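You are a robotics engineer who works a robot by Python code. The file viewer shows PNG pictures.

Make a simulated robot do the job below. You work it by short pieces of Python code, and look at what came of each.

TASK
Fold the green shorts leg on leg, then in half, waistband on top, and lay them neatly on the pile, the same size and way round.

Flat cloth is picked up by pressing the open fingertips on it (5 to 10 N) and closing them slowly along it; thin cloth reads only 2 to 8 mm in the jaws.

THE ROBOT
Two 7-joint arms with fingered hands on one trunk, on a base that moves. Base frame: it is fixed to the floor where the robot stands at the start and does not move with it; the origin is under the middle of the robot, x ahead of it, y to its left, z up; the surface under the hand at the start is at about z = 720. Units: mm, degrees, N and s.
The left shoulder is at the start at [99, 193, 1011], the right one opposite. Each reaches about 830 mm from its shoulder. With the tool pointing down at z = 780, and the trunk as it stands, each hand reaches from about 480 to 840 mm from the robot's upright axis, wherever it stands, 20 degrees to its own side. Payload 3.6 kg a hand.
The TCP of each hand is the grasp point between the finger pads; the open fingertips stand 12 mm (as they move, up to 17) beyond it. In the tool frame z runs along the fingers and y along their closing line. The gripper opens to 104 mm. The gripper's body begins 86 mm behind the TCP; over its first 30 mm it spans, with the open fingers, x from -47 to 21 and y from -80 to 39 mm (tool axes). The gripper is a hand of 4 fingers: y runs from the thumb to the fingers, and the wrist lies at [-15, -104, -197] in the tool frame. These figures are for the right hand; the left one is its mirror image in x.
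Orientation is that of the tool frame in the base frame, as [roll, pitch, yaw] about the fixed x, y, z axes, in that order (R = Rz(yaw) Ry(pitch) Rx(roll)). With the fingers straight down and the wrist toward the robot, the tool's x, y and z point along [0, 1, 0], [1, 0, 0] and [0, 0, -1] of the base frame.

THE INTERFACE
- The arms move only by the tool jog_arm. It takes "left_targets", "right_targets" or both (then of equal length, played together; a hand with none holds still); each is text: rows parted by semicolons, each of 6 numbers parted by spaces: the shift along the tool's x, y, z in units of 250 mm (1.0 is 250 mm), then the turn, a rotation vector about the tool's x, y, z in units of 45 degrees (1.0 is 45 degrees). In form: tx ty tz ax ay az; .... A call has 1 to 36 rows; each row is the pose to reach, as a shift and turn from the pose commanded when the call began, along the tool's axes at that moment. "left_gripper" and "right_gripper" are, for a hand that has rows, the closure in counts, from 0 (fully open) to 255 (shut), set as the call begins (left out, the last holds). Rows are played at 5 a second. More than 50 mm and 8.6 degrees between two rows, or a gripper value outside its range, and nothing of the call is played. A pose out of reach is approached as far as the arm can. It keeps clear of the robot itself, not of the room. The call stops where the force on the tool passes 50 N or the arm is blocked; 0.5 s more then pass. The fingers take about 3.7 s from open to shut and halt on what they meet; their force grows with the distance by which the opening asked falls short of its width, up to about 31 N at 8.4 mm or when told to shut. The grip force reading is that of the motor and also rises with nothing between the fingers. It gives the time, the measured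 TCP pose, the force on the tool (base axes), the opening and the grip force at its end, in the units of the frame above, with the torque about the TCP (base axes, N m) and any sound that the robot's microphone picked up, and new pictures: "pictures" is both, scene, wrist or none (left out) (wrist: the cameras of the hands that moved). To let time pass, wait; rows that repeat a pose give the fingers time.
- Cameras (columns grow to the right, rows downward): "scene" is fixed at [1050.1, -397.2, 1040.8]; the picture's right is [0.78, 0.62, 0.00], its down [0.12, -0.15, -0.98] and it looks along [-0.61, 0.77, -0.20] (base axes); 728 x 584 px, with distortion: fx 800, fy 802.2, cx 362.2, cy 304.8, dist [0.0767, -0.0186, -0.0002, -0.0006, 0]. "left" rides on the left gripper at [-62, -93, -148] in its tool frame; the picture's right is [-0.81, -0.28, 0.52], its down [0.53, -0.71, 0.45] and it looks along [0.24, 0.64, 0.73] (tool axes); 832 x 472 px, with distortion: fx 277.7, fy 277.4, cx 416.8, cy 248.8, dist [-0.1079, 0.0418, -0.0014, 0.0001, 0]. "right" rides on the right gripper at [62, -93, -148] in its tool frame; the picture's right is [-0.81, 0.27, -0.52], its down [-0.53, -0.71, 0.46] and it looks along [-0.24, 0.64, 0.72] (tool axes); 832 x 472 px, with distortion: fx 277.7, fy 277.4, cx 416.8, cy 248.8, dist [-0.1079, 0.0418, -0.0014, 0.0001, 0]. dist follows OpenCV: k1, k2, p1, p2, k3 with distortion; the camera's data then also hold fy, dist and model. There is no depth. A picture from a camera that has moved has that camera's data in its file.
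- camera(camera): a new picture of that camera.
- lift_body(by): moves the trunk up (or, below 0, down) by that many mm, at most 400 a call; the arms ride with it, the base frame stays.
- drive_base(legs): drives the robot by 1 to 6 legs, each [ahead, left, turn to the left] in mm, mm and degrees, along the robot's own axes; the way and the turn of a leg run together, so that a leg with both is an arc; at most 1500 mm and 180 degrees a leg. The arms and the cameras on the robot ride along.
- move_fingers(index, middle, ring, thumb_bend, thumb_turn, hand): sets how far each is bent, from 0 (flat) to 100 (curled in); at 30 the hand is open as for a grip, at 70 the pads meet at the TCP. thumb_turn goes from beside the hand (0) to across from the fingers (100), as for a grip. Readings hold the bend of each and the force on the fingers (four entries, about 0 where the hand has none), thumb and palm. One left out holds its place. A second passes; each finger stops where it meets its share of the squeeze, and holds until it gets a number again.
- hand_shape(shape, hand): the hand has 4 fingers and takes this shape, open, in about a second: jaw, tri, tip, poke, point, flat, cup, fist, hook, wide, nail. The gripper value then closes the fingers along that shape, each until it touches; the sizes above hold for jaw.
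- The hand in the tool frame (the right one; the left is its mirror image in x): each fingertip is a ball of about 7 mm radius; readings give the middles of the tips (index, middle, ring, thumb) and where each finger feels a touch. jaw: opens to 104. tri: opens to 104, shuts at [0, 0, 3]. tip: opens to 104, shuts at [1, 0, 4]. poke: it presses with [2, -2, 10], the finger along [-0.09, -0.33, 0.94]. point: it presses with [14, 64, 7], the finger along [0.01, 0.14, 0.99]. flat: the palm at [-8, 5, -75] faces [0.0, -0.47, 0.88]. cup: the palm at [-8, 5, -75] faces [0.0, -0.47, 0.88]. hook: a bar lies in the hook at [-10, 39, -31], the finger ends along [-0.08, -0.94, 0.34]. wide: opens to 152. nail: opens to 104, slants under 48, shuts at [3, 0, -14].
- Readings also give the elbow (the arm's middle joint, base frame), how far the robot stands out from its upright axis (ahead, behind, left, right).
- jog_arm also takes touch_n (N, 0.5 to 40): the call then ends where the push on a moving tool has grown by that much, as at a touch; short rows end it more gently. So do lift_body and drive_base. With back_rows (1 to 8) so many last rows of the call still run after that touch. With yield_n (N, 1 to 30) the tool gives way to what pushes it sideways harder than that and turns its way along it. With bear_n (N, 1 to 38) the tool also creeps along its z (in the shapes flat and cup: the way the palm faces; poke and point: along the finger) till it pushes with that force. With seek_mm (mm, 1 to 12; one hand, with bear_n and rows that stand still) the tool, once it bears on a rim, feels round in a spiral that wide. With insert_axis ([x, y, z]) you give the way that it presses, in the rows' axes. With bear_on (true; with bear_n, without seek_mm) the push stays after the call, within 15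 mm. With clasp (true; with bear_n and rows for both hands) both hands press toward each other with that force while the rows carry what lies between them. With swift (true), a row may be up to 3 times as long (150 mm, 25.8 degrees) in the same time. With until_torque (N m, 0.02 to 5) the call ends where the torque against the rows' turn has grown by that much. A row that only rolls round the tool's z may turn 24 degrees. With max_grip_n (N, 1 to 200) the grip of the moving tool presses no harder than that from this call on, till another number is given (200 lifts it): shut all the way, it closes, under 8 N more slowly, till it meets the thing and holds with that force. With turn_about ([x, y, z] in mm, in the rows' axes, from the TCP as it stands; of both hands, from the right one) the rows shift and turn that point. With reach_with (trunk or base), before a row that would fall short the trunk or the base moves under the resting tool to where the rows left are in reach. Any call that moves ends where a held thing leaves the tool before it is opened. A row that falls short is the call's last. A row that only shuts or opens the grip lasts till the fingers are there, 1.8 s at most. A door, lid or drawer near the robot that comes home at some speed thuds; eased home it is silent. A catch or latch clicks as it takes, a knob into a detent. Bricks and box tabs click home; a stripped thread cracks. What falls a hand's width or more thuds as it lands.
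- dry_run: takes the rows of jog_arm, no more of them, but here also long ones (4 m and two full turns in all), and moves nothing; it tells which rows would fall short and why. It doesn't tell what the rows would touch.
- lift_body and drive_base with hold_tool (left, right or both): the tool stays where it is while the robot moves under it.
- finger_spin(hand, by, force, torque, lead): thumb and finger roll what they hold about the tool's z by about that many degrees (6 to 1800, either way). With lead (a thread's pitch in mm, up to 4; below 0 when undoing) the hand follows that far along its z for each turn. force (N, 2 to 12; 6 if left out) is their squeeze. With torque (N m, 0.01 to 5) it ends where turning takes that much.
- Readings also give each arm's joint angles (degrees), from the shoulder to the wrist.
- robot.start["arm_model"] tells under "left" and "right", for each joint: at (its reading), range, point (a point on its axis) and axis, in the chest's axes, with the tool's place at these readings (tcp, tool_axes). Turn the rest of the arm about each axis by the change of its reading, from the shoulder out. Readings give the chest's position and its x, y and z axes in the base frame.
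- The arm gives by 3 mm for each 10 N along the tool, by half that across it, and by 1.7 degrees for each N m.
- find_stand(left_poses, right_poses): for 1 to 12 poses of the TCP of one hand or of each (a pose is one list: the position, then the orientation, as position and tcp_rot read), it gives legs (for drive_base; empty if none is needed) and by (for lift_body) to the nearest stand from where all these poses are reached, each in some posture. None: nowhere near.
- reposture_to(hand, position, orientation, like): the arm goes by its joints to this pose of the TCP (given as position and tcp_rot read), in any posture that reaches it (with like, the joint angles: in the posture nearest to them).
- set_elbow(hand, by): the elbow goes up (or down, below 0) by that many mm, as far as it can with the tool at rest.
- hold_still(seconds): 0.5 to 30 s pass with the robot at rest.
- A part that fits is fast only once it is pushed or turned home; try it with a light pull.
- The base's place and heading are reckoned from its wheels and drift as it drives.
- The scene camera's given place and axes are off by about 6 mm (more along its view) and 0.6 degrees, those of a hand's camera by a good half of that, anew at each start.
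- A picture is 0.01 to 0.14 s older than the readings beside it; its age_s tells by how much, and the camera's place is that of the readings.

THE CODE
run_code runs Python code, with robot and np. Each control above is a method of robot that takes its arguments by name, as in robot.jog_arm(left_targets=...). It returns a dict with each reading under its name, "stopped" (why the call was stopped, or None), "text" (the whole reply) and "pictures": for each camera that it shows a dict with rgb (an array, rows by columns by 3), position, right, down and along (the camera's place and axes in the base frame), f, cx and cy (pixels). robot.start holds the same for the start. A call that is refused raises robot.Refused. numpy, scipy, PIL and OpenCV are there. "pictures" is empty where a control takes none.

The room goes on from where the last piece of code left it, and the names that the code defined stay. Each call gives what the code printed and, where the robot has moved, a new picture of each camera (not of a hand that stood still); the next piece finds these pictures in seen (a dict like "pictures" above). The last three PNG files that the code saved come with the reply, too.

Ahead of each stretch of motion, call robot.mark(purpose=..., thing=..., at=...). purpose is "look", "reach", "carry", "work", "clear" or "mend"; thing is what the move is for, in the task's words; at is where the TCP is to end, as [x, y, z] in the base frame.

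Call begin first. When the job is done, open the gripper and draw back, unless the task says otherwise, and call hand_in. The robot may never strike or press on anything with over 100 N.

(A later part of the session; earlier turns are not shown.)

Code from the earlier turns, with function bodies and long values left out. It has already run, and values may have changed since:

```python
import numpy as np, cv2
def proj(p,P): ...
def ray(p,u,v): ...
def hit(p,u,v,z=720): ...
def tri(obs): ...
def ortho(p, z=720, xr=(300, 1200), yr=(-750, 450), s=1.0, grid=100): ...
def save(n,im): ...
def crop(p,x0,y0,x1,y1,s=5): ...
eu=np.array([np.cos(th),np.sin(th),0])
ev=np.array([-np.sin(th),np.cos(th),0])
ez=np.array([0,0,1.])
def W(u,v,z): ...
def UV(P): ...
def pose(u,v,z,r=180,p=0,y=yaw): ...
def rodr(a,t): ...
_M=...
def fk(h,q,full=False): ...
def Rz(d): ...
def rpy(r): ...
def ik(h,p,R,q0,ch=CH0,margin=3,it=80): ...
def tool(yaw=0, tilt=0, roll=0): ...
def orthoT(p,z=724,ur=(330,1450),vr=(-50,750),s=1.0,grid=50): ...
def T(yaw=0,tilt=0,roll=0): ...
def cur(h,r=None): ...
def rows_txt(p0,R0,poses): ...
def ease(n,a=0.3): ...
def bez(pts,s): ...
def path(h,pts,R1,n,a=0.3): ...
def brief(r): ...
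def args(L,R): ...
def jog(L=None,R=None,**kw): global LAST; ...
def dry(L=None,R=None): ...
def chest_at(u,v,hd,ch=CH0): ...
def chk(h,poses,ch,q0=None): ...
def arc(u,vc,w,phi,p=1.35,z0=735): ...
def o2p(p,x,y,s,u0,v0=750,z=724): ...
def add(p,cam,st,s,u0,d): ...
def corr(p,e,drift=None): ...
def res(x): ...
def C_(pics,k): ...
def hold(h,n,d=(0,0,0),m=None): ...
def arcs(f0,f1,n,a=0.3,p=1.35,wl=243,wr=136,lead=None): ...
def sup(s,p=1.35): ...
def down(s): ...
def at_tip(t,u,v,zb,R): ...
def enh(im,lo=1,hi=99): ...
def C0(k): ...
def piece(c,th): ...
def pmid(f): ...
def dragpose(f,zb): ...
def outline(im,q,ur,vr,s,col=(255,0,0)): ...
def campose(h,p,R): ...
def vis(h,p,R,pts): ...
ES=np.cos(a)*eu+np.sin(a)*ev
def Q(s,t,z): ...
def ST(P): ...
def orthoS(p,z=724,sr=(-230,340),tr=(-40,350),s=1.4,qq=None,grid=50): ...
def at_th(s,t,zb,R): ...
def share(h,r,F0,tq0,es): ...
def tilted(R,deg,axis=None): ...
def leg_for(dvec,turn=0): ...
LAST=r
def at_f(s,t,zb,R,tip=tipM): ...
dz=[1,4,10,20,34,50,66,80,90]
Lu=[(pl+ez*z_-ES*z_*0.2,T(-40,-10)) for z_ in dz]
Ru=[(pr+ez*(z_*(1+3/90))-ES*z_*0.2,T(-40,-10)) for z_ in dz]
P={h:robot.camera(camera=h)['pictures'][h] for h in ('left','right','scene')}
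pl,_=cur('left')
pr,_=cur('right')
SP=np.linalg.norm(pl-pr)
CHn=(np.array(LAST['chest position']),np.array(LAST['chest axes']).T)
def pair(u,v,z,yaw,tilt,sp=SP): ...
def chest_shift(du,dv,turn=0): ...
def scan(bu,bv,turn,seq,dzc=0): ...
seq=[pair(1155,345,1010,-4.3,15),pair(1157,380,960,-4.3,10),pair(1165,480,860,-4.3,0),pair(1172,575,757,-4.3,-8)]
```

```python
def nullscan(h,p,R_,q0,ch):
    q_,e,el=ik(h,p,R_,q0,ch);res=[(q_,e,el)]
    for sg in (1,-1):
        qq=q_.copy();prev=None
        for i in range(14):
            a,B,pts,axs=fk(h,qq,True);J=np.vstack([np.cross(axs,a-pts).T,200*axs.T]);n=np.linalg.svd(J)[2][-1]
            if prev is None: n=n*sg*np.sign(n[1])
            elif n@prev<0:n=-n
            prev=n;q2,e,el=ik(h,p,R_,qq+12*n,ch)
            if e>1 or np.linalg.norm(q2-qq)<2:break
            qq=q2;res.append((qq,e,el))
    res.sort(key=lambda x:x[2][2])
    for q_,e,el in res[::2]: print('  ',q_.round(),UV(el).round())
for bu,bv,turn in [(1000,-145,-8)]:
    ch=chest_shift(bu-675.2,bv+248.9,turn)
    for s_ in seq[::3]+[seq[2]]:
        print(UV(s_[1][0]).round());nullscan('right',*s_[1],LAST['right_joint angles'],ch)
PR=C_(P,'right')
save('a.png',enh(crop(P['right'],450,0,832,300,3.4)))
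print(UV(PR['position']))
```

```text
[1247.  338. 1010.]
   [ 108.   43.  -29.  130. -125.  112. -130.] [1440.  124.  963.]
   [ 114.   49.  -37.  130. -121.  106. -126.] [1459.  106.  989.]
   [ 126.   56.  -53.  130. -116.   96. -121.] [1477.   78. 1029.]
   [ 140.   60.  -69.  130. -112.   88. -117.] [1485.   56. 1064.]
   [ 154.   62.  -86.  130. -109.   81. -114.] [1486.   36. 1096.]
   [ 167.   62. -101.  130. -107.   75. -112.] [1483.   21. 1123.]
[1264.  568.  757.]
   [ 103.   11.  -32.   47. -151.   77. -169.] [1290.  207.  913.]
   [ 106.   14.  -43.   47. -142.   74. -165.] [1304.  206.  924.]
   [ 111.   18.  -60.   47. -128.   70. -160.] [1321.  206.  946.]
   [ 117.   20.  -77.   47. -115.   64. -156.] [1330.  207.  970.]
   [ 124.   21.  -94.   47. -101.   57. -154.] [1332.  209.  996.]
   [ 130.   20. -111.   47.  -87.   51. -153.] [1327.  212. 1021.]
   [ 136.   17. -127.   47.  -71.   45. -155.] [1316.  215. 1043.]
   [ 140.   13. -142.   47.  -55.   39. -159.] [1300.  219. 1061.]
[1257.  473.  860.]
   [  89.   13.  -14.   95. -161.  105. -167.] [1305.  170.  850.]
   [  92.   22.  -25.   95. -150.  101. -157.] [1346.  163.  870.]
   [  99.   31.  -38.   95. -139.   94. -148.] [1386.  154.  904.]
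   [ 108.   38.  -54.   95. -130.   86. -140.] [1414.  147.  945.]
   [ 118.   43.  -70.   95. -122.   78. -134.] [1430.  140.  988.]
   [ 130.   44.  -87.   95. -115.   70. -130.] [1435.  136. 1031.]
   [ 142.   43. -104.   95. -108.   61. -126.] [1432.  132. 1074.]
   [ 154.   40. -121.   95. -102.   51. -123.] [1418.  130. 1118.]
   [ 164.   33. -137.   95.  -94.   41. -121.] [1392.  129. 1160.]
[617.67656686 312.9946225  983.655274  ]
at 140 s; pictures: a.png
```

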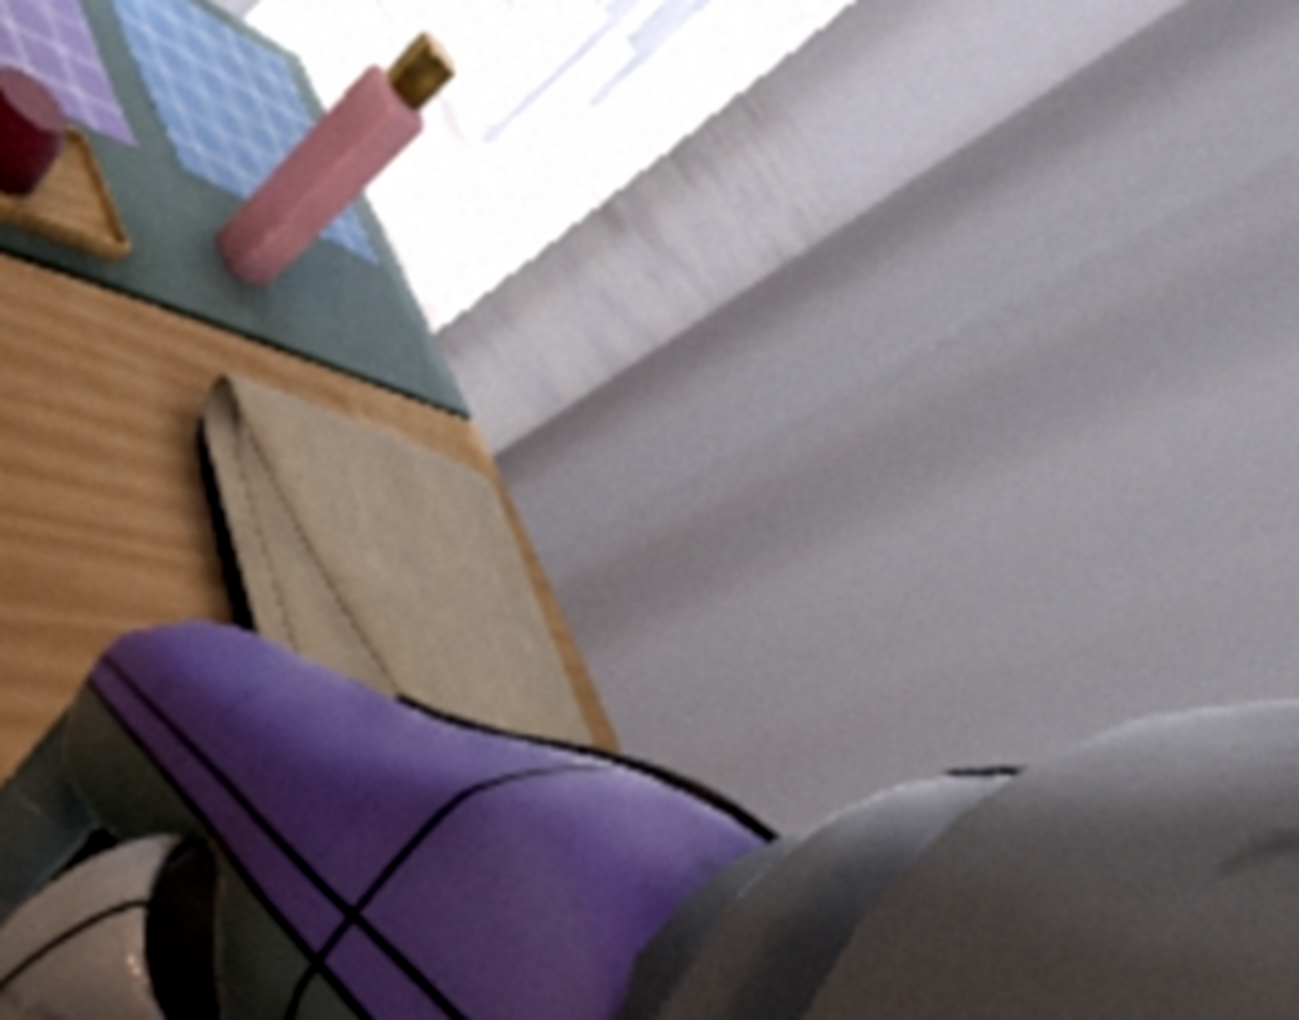

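```python
seq=[pair(1157,350,1008,-4.3,12),pair(1157,350,975,-4.3,8),pair(1161,405,910,-4.3,3),pair(1167,490,835,-4.3,-2),pair(1174,582,760,-4.3,-6)]
for bu,bv,turn in [(900,-122,-10),(900,-122,-13),(890,-120,-13),(910,-125,-11),(880,-115,-14),(920,-130,-10)]:
    scan(bu,bv,turn,seq)
BU,BV,TN=900,-120,-12
def to_now(pR):
    p,R_=pR;b=np.array([*LAST['robot x, y, heading'][:2],0]);return (b+Rz(-TN)@(p-W(BU,BV,0)),Rz(-TN)@R_)
eL,eR=[to_now(x) for x in seq[0]]
mid1=UV((eL[0]+eR[0])/2);print(mid1)
mid0=UV((cur('left')[0]+cur('right')[0])/2)
n=20;es_=ease(n,0.3)
ctrl=[mid0,mid0+np.array([-15,-25,150]),np.array([640,300,1010]),mid1]
ss=np.linspace(0,1,200);c=np.array([bez(ctrl,s) for s in ss]);Ls=np.r_[0,np.cumsum(np.linalg.norm(np.diff(c,axis=0),axis=1))]
Lp=[];Rp=[]
for e in es_:
    m=bez(ctrl,np.interp(e*Ls[-1],Ls,ss));k=np.clip((e-0.3)/0.7,0,1);k=k*k*(3-2*k)
    a,b=pair(*m,-40+k*(-4.3-TN+40),-10+22*min(1,e*1.4));Lp.append(a);Rp.append(b);print(m.round(),round(-40+k*(35.7-TN),1))
d=dry(Lp,Rp)
```

```text
900 -122 -10 | left err 0 elbowU 883 J4 19..107 J6 111 | right err 0 elbowU 1413 J4 44..123 J6 75
900 -122 -13 | left err 0 elbowU 854 J4 35..109 J6 112 | right err 2 elbowU 1414 J4 39..121 J6 74
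890 -120 -13 | left err 0 elbowU 858 J4 31..107 J6 112 | right err 4 elbowU 1405 J4 40..120 J6 73
910 -125 -11 | left err 0 elbowU 866 J4 30..109 J6 111 | right err 0 elbowU 1422 J4 42..123 J6 75
880 -115 -14 | left err 0 elbowU 850 J4 33..107 J6 112 | right err 6 elbowU 1397 J4 41..120 J6 72
920 -130 -10 | left err 0 elbowU 876 J4 27..109 J6 111 | right err 0 elbowU 1429 J4 43..123 J6 76
[ 828.87388075  264.22869009 1008.        ]
[638. 381. 824.] -40.0
[638. 380. 831.] -40.0
[637. 378. 841.] -40.0
[636. 375. 856.] -40.0
[635. 370. 874.] -40.0
[634. 364. 897.] -40.0
[636. 355. 920.] -40.0
[641. 345. 943.] -39.1
[651. 333. 964.] -35.8
[666. 320. 980.] -30.5
[685. 309. 991.] -24.0
[707. 298. 999.] -16.9
[ 730.  289. 1003.] -9.7
[ 755.  282. 1006.] -3.0
[ 777.  276. 1007.] 2.1
[ 796.  271. 1008.] 5.3
[ 810.  268. 1008.] 6.9
[ 821.  266. 1008.] 7.5
[ 827.  265. 1008.] 7.7
[ 829.  264. 1008.] 7.7
every row is in reach
left fingertips at the last pose, as now bent (base frame): [[773.0, 152.0, 1004.0], [754.0, 149.0, 1005.0], [739.0, 144.0, 1007.0], [767.0, 131.0, 1002.0]]
right fingertips at the last pose, as now bent (base frame): [[946.0, 144.0, 1005.0], [964.0, 143.0, 1007.0], [980.0, 142.0, 1008.0], [951.0, 126.0, 1003.0]]
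at 140 s; pictures: scene
```

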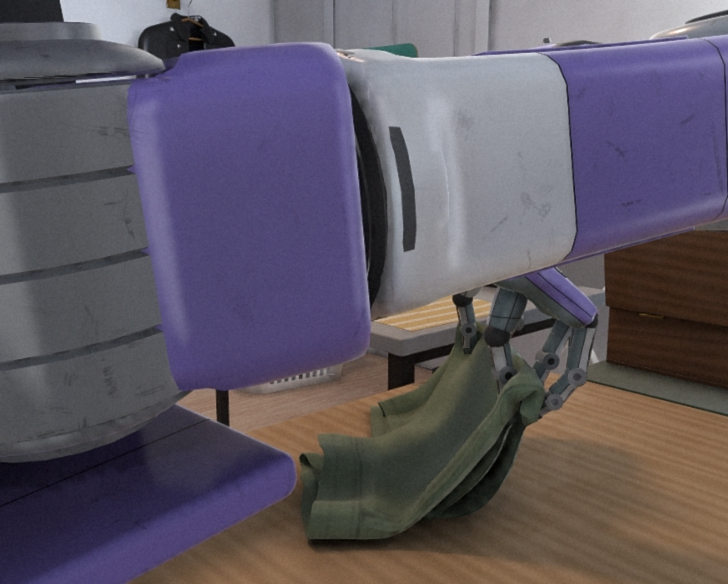

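```python
BU,BV,TN=905,-118,-10
scan(BU,BV,TN,seq)
eL,eR=[to_now(x) for x in seq[0]];mid1=UV((eL[0]+eR[0])/2)
ctrl=[mid0,mid0+np.array([-20,-30,160]),np.array([630,300,1015]),mid1]
c=np.array([bez(ctrl,s) for s in ss]);Ls=np.r_[0,np.cumsum(np.linalg.norm(np.diff(c,axis=0),axis=1))]
Lp=[];Rp=[]
for e in ease(22,0.3):
    m=bez(ctrl,np.interp(e*Ls[-1],Ls,ss));k=np.clip((e-0.33)/0.67,0,1);k=k*k*(3-2*k)
    a,b=pair(*m,-40+k*(-4.3-TN+40),-10+22*min(1,e*1.4));Lp.append(a);Rp.append(b)
d=dry(Lp,Rp)
if 'every row' in d['text']:
    robot.mark(purpose='carry',thing='folded green shorts',at=[float(x) for x in (Lp[-1][0]+Rp[-1][0])/2])
    r=jog(Lp,Rp)
```

```text
905 -118 -10 | left err 0 elbowU 864 J4 29..108 J6 111 | right err 0 elbowU 1418 J4 47..124 J6 76
every row is in reach
left fingertips at the last pose, as now bent (base frame): [[785.0, 144.0, 1004.0], [766.0, 142.0, 1005.0], [751.0, 138.0, 1007.0], [778.0, 124.0, 1002.0]]
right fingertips at the last pose, as now bent (base frame): [[958.0, 131.0, 1005.0], [976.0, 129.0, 1007.0], [992.0, 128.0, 1008.0], [962.0, 112.0, 1003.0]]
t 145.0 stopped None {"left joints allow a turn about the tool's z of": [190.0, -60.0], "right joints allow a turn about the tool's z of": [90.0, -20.0]}
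left uvz [ 750.6  246.8 1007.5] rot [167.8, -0.1, 177.2] F [1.2, -0.2, -1.5] gap 0.0 grip 31.4 ff [0.0, 0.0, 0.0, 0.1, 0.0, 0.1]
   q [150.5, 9.1, -81.1, 107.7, 67.1, -106.0, 98.2] elbow [ 464.  134. 1144.] tips [[-5.8, 6.7, 4.7], [8.6, 5.5, 5.8], [27.9, 1.2, 1.4], [0.0, -12.1, 2.3]]
right uvz [ 934.6  264.7 1008. ] rot [167.9, 0.0, 177.4] F [-1.4, -0.4, -1.1] gap 0.0 grip 30.7 ff [0.1, 0.1, 0.1, 0.0, 0.0, 0.0]
   q [147.4, 74.2, -78.4, 123.8, -102.3, 77.5, -134.5] elbow [1162.  -51. 1060.] tips [[6.0, 4.6, 5.1], [-11.6, 3.8, 2.8], [-28.4, 2.5, 1.1], [0.4, -12.7, 3.7]]
base uv [ 675.2 -248.9] 81.4 chest [ 676.2 -167.5 1027.9] out [560.0, 290.0, 270.0, 550.0]
at 145 s; pictures: scene, right, left
```

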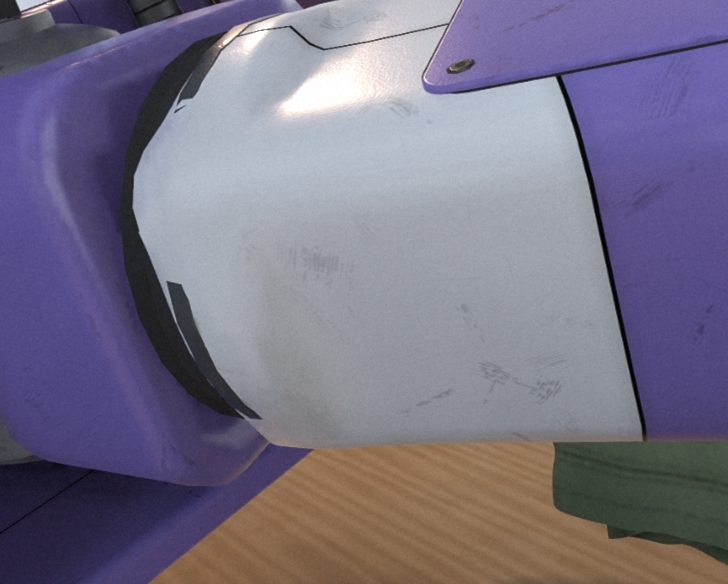

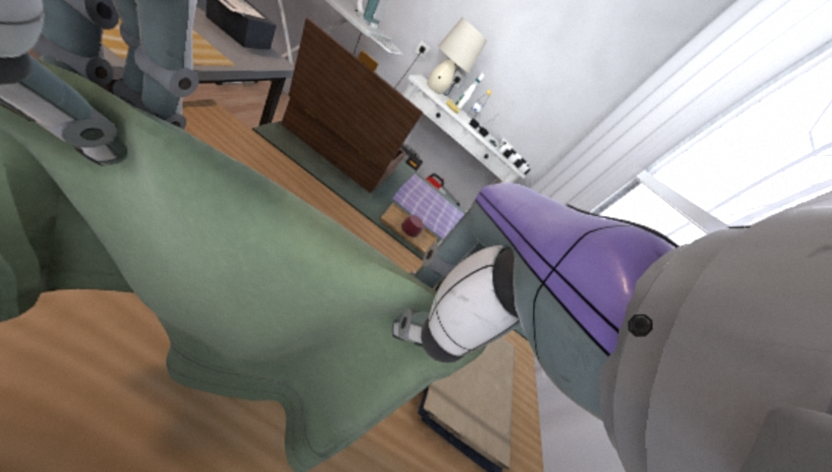

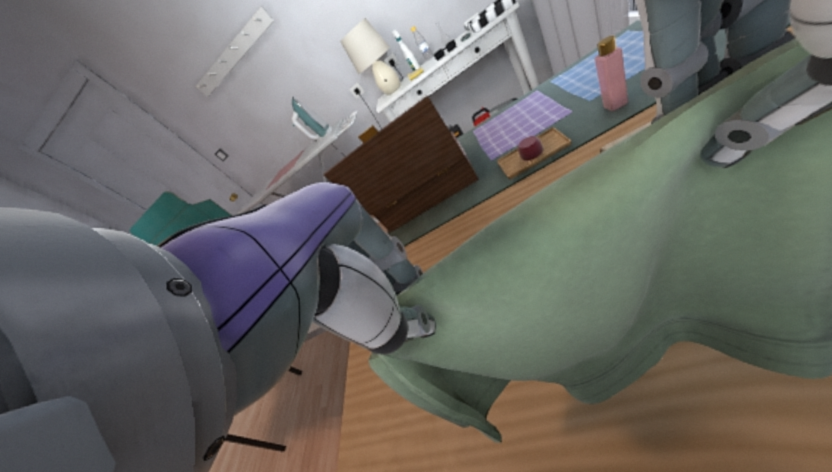

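```python
P1={h:robot.camera(camera=h)['pictures'][h] for h in ('left','right','scene')}
save('a.png',enh(crop(P1['left'],340,200,832,472,2.8)))
save('b.png',enh(crop(P1['right'],0,150,560,472,2.5)))
save('c.png',enh(crop(P1['scene'],520,420,728,584,5)))
```

```text
at 146 s; pictures: a.png, b.png, c.png
```

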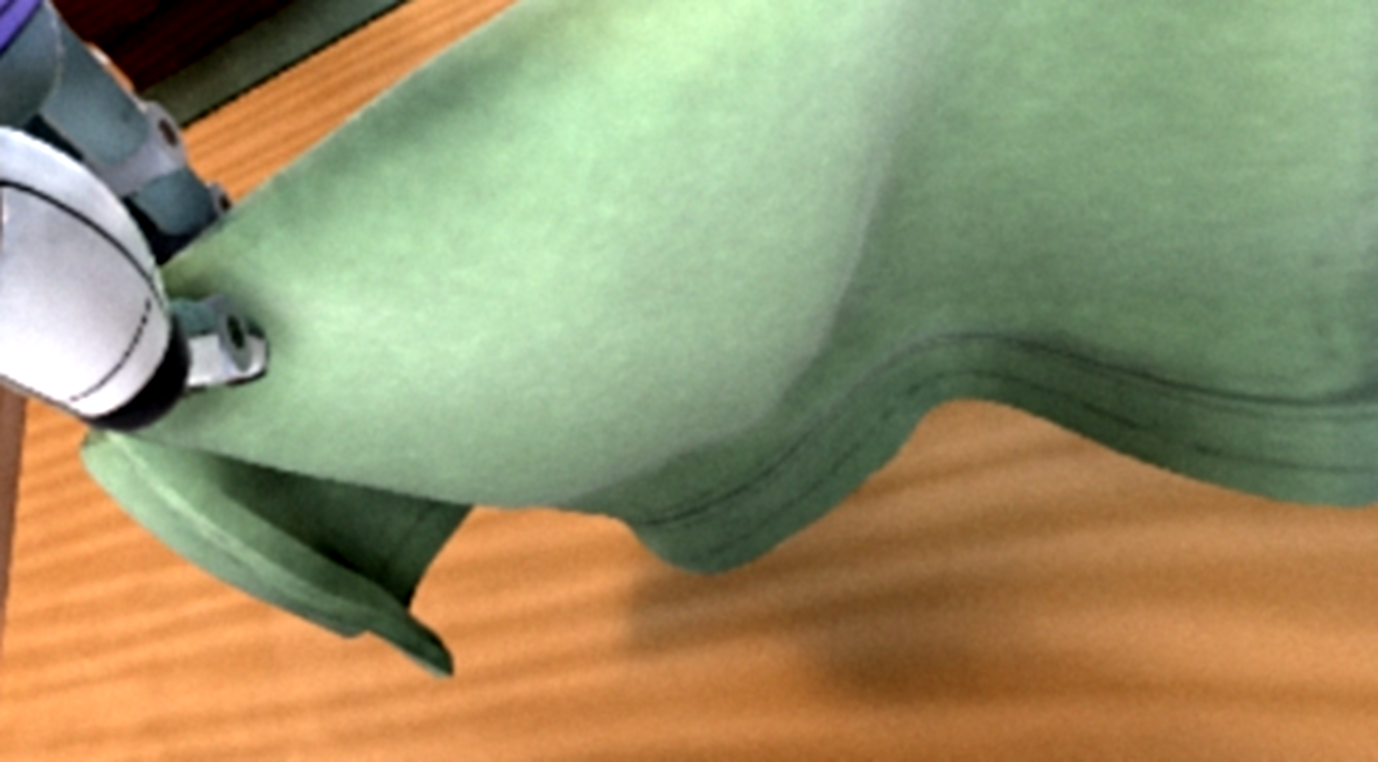

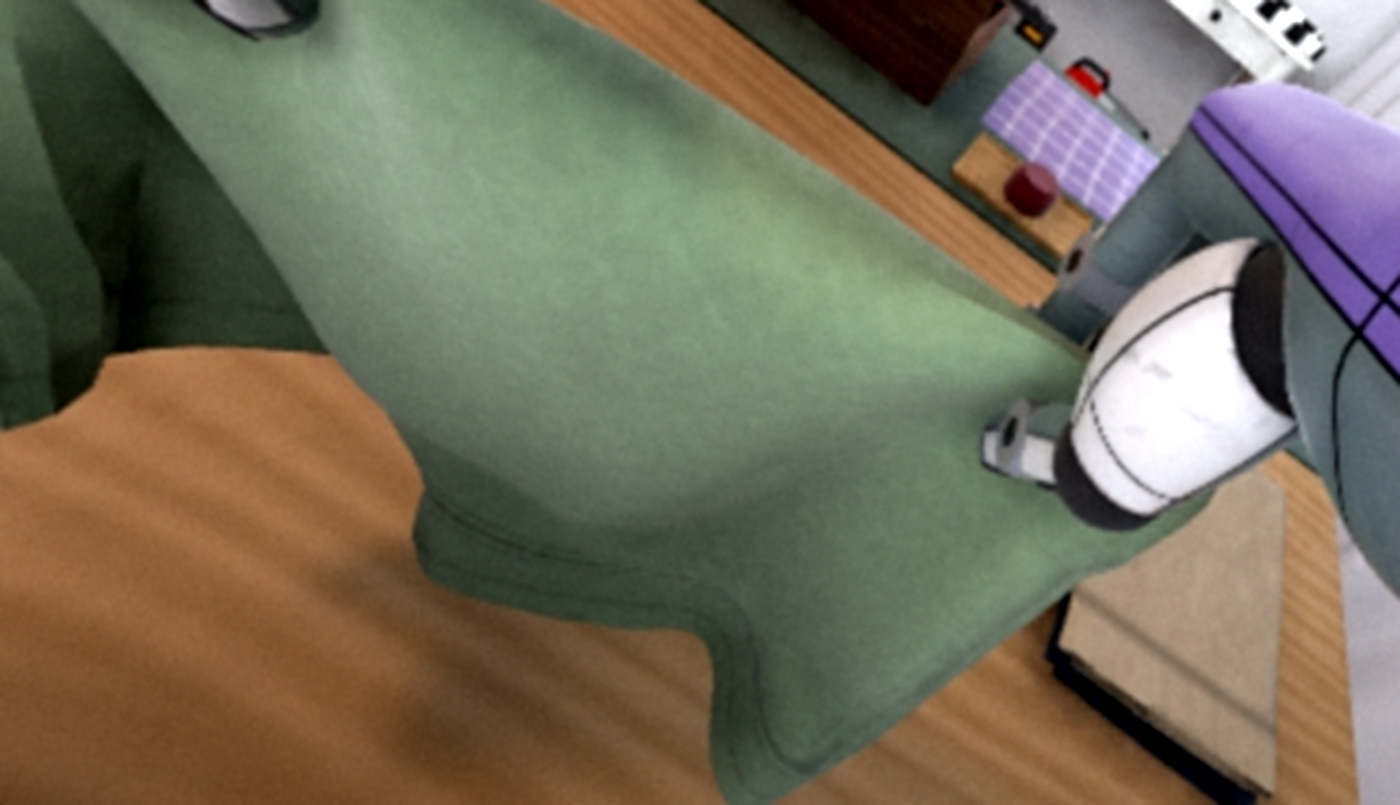

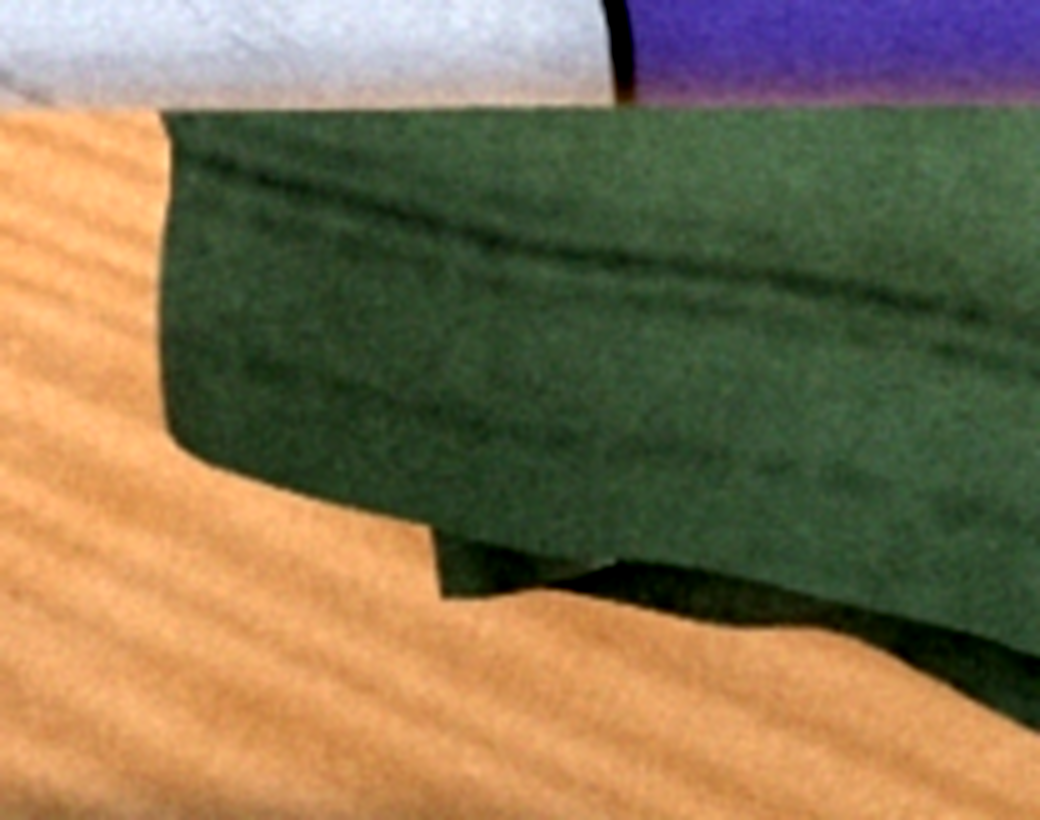

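```python
PL=C_(P1,'left');PR=C_(P1,'right');PS=C_(P1,'scene')
def la(x,y):return (PL,340+x/2.8-0.32,200+y/2.8-0.32)
def rb(x,y):return (PR,x/2.5-0.3,150+y/2.5-0.3)
def sc(x,y):return (PS,520+x/5-0.4,420+y/5-0.4)
def HS(P_):
    d=P_-(cur('left')[0]+cur('right')[0])/2;R_=cur('left')[1];et=(cur('left')[0]-cur('right')[0]);et[2]=0;et/=np.linalg.norm(et);es=np.cross(et,ez)
    return np.array([d@es,d@et,d[2]]).round(1)
# curve matching along the waistband's lower edge
cl=np.array([(625,520),(660,555),(710,573),(760,555),(830,510),(900,450),(935,410),(970,398),(1030,415),(1120,455),(1220,490),(1300,503),(1375,505)],float)
cr=np.array([(422,490),(414,540),(430,580),(480,603),(560,622),(640,630),(690,632),(710,655),(712,700),(710,750),(722,795)],float)
def dens(c,n=20):
    t_=np.linspace(0,len(c)-1,(len(c)-1)*n+1);return np.c_[np.interp(t_,range(len(c)),c[:,0]),np.interp(t_,range(len(c)),c[:,1])]
D=dens(cr)
for x,y in cl:
    o=[tri([la(x,y),rb(*p_)]) for p_ in D];e=np.array([v[1][0] for v in o])
    mins=[i for i in range(1,len(e)-1) if e[i]<=e[i-1] and e[i]<=e[i+1] and e[i]<1.5]
    print((x,y),[(HS(o[i][0]).tolist(),D[i].round().tolist()) for i in mins if -320<HS(o[i][0])[2]<-150])
X,e=tri([la(700,573),sc(170,440)]);print('wb left',HS(X),e)
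X,e=tri([la(450,672),rb(0,430)]);print('hem',HS(X),e)
print('cams',HS(PL['position']),HS(PR['position']))
```

```text
(np.float64(625.0), np.float64(520.0)) []
(np.float64(660.0), np.float64(555.0)) [([-33.8, 44.6, -213.5], [415.0, 532.0])]
(np.float64(710.0), np.float64(573.0)) [([-40.9, 33.0, -231.7], [429.0, 578.0])]
(np.float64(760.0), np.float64(555.0)) [([-38.9, 13.9, -245.5], [480.0, 603.0])]
(np.float64(830.0), np.float64(510.0)) [([-40.6, -13.2, -220.1], [548.0, 619.0])]
(np.float64(900.0), np.float64(450.0)) [([-38.2, -39.6, -199.2], [624.0, 628.0])]
(np.float64(935.0), np.float64(410.0)) [([-30.3, -57.8, -205.0], [675.0, 631.0]), ([-12.6, -74.4, -267.9], [697.0, 640.0])]
(np.float64(970.0), np.float64(398.0)) [([-28.0, -71.5, -216.3], [702.0, 646.0])]
(np.float64(1030.0), np.float64(415.0)) [([-36.4, -83.3, -226.1], [711.0, 682.0])]
(np.float64(1120.0), np.float64(455.0)) [([-51.8, -93.5, -233.1], [711.0, 732.0])]
(np.float64(1220.0), np.float64(490.0)) [([-63.7, -105.5, -241.6], [717.0, 777.0])]
(np.float64(1300.0), np.float64(503.0)) []
(np.float64(1375.0), np.float64(505.0)) []
wb left [ -43.4   35.9 -215.9] [np.float64(0.06749082816696945), np.float64(0.06749082816727572)]
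hem [ -58.   114.8 -147.9] [np.float64(0.25735386307113606), np.float64(0.2573538630711419)]
cams [-122.5   29.2  124.1] [-120.9  -29.9  125.1]
at 146 s; pictures: none, as the robot has not moved
```

```python
CHn=(np.array(LAST['chest position']),np.array(LAST['chest axes']).T)
seq=[pair(1159,380,990,-4.3,10),pair(1161,415,910,-4.3,3),pair(1167,490,835,-4.3,-2),pair(1174,585,760,-4.3,-4)]
for b in [(892,-113,-10.5),(892,-113,-11.5),(900,-113,-10.5)]: scan(*b,seq)
BU,BV,TN=894,-113,-11
b0=np.array([*LAST['robot x, y, heading'][:2],0]);D=Rz(-LAST['robot x, y, heading'][2])@(W(BU,BV,0)-b0)
th=np.radians(TN);dd=Rz(-TN/2)@D/(np.sin(th/2)/(th/2));leg=[float(dd[0]),float(dd[1]),float(TN)];print(leg)
def after(p): return W(BU,BV,0)+Rz(TN)@(p-b0)
for k in ('left_position','right_position','right_elbow'): print(k,UV(after(np.array(LAST[k]))).round())
robot.mark(purpose='carry',thing='folded green shorts (to the pile)',at=[float(x) for x in after((cur('left')[0]+cur('right')[0])/2)])
r=robot.drive_base(legs=[leg]);LAST=r;brief(r);print(r['text'][:400])
P2={h:robot.camera(camera=h)['pictures'][h] for h in ('left','right')}
save('a.png',np.vstack([enh(P2[h]['rgb']) for h in ('left','right')]))
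save('c.png',np.vstack([orthoT(C_(P2,h),z=740,ur=(900,1500),vr=(250,750),s=1.6) for h in ('left','right')]))
```

```text
892 -113 -10.5 | left err 0 elbowU 854 J4 32..102 J6 102 | right err 0 elbowU 1404 J4 49..118 J6 75
892 -113 -11.5 | left err 0 elbowU 847 J4 36..103 J6 103 | right err 0 elbowU 1404 J4 47..117 J6 74
900 -113 -10.5 | left err 0 elbowU 848 J4 36..104 J6 103 | right err 0 elbowU 1411 J4 51..119 J6 75
[157.23355833531247, -204.52278606225525, -11.0]
left_position [1063.  359. 1008.]
right_position [1247.  342. 1008.]
right_elbow [1410.  -11. 1060.]
t 149.0 stopped None {}
left uvz [1062.4  359.3 1007.2] rot [167.8, -0.1, 166.1] F [1.0, -0.6, -1.4] gap 0.0 grip 31.3 ff [0.1, 0.0, 0.0, 0.1, 0.0, 0.0]
   q [150.5, 9.0, -81.2, 107.7, 67.1, -106.0, 98.2] elbow [ 760.  304. 1144.] tips [[-5.8, 6.7, 4.7], [10.6, 6.7, 6.2], [27.9, 1.2, 1.4], [0.0, -12.1, 2.3]]
right uvz [1246.1  341.1 1007.7] rot [168.0, 0.0, 166.2] F [-1.1, -0.4, -1.2] gap 0.0 grip 30.4 ff [0.1, 0.0, 0.1, 0.1, 0.0, 0.0]
   q [147.4, 74.2, -78.4, 123.8, -102.3, 77.5, -134.6] elbow [1408.  -12. 1060.] tips [[6.0, 4.6, 5.1], [-11.6, 3.8, 2.8], [-28.4, 2.5, 1.1], [0.4, -12.7, 3.7]]
base uv [ 893.1 -114.5] 70.1 chest [ 909.1  -33.  1027.9] out [560.0, 290.0, 270.0, 550.0]
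t: 149.0
left_position: [1103.5, 200.2, 1007.2]
left_tcp_rot: [167.8, -0.1, 166.1]
left_contact_force: [1.0, -0.6, -1.4]
left_torque: [0.1, 0.0, 0.01]
left_finger_gap: 0.0
left_gripper_force: 31.3
left_shape: jaw
left_bend: [67.0, 69.0, 71.0, 68.0, 100.0]
left_finger forces: [0.1, 0.0, 0.0, 0.1, 0.0, 0.0]
left_fingertips: [[-5.8, 6.7, 4.7], [10.6, 6.7, 6.2], [27.9, 1.2, 1.4], [0.0, -12.1, 2.3]]
le
at 149 s; pictures: scene, right, left, a.png, c.png
```

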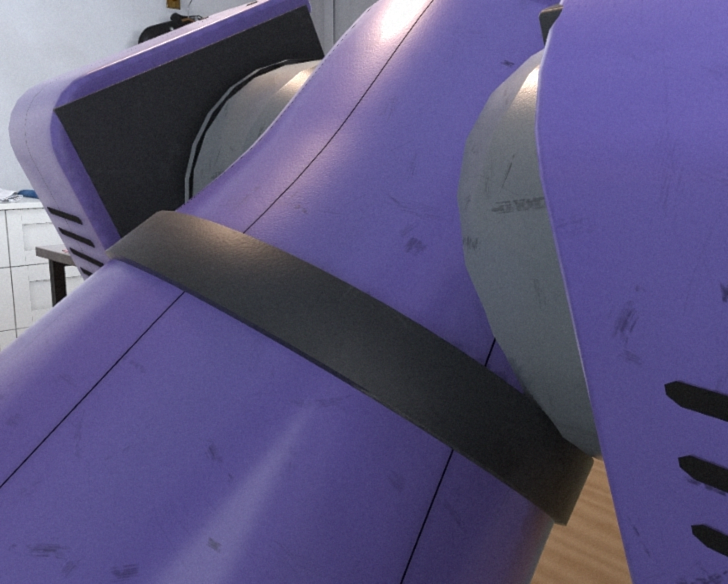

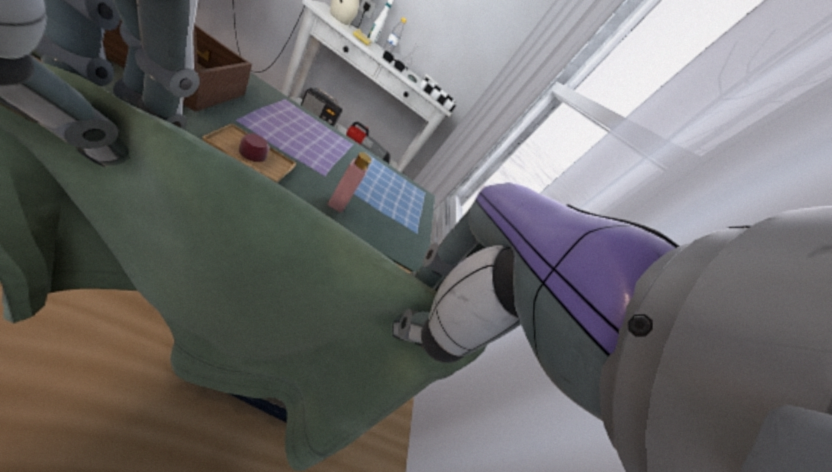

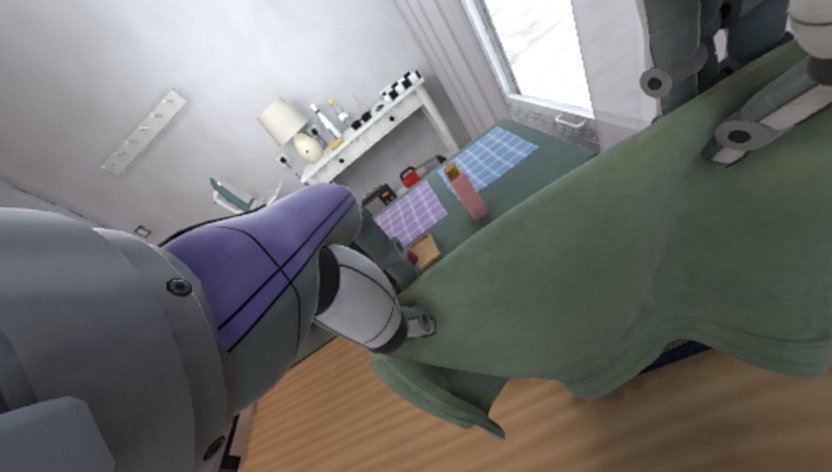

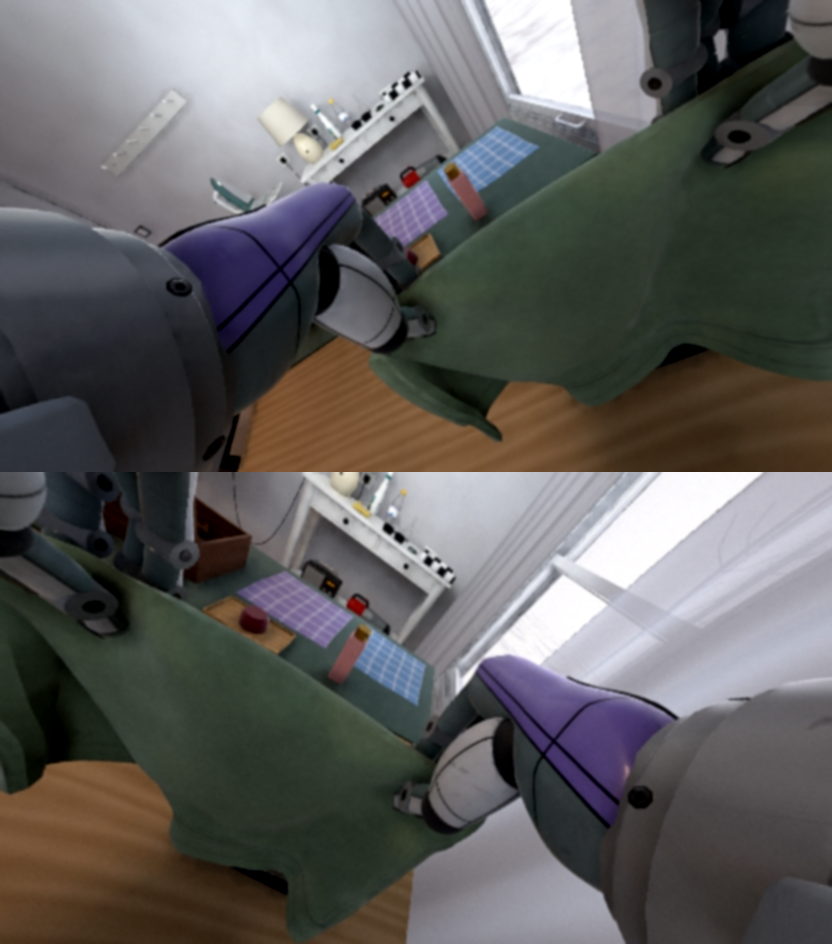

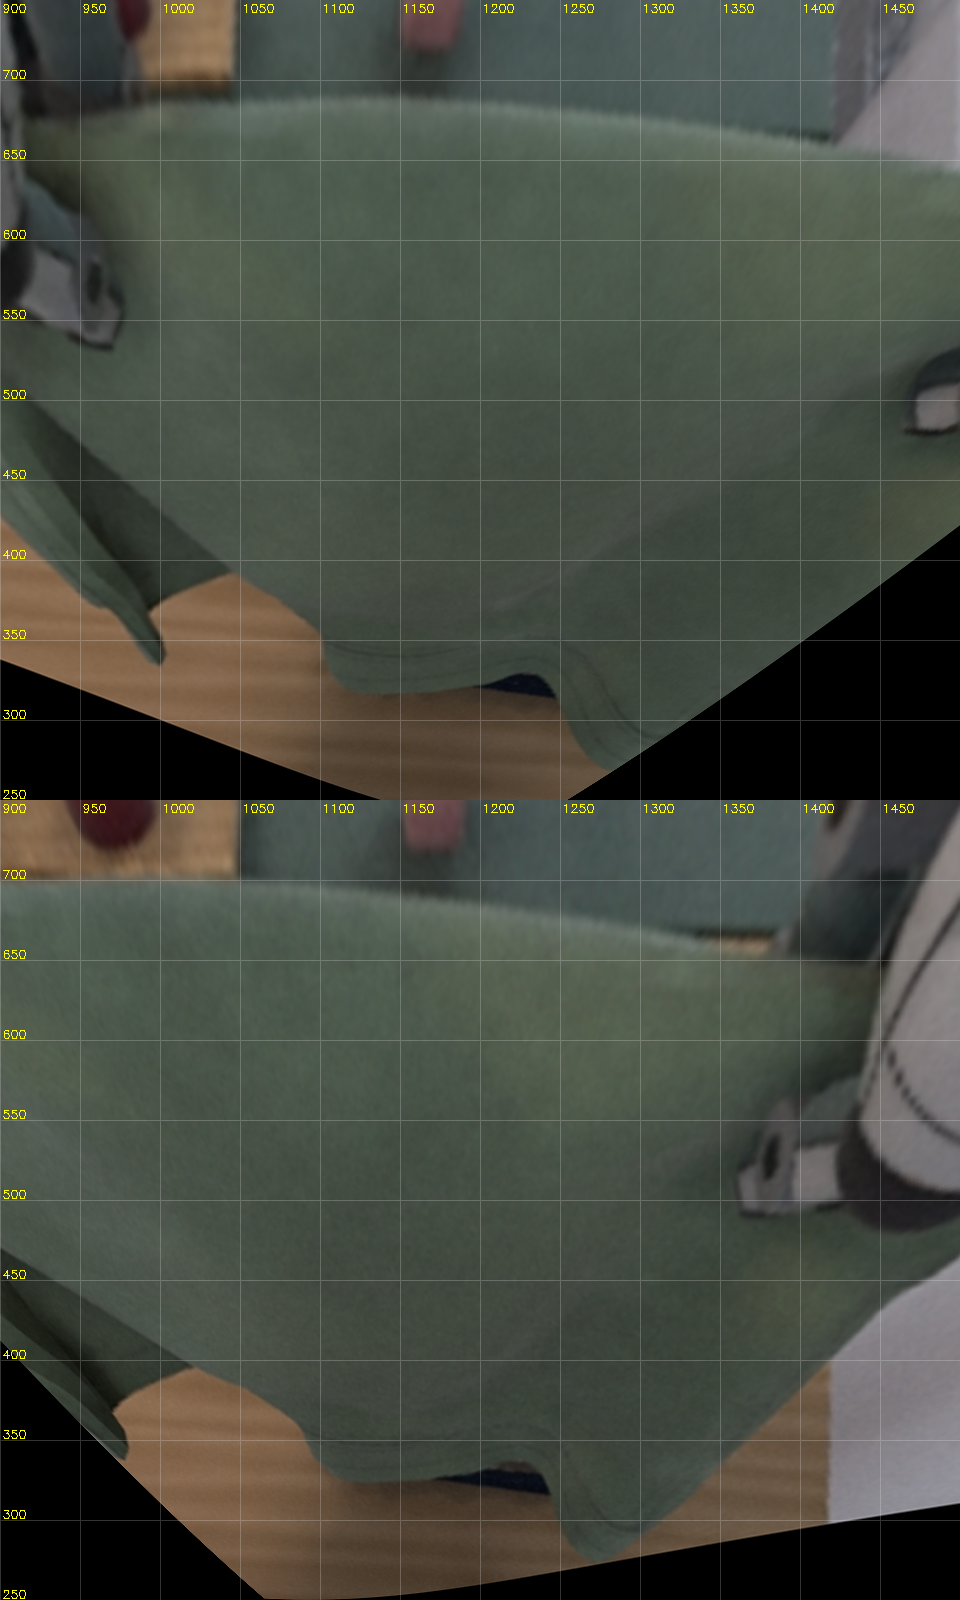

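```python
ims=[orthoT(C_(PP,h),z=720.5,ur=(850,1500),vr=(250,800),s=1.1) for PP,h in ((P,'right'),(P1,'right'),(P2,'right'),(P2,'left'))]
save('a.png',np.vstack([np.hstack([enh(i) for i in ims[:2]]),np.hstack([enh(i) for i in ims[2:]])]))
ims=[orthoT(C_(PP,h),z=740,ur=(950,1400),vr=(280,680),s=1.7) for PP,h in ((P,'right'),(P1,'right'))]
save('b.png',np.hstack([enh(i) for i in ims]))
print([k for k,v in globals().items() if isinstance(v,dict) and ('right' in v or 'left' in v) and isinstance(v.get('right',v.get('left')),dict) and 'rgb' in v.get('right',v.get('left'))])
print(UV(robot.start['pictures']['right']['position']),UV(robot.start['pictures']['left']['position']))
```

```text
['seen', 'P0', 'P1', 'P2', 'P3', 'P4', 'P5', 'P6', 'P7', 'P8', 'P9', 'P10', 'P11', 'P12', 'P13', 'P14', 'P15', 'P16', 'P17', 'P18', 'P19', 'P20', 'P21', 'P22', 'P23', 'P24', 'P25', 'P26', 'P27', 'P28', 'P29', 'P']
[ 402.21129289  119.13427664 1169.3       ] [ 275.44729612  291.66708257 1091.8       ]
at 149 s; pictures: a.png, b.png
```

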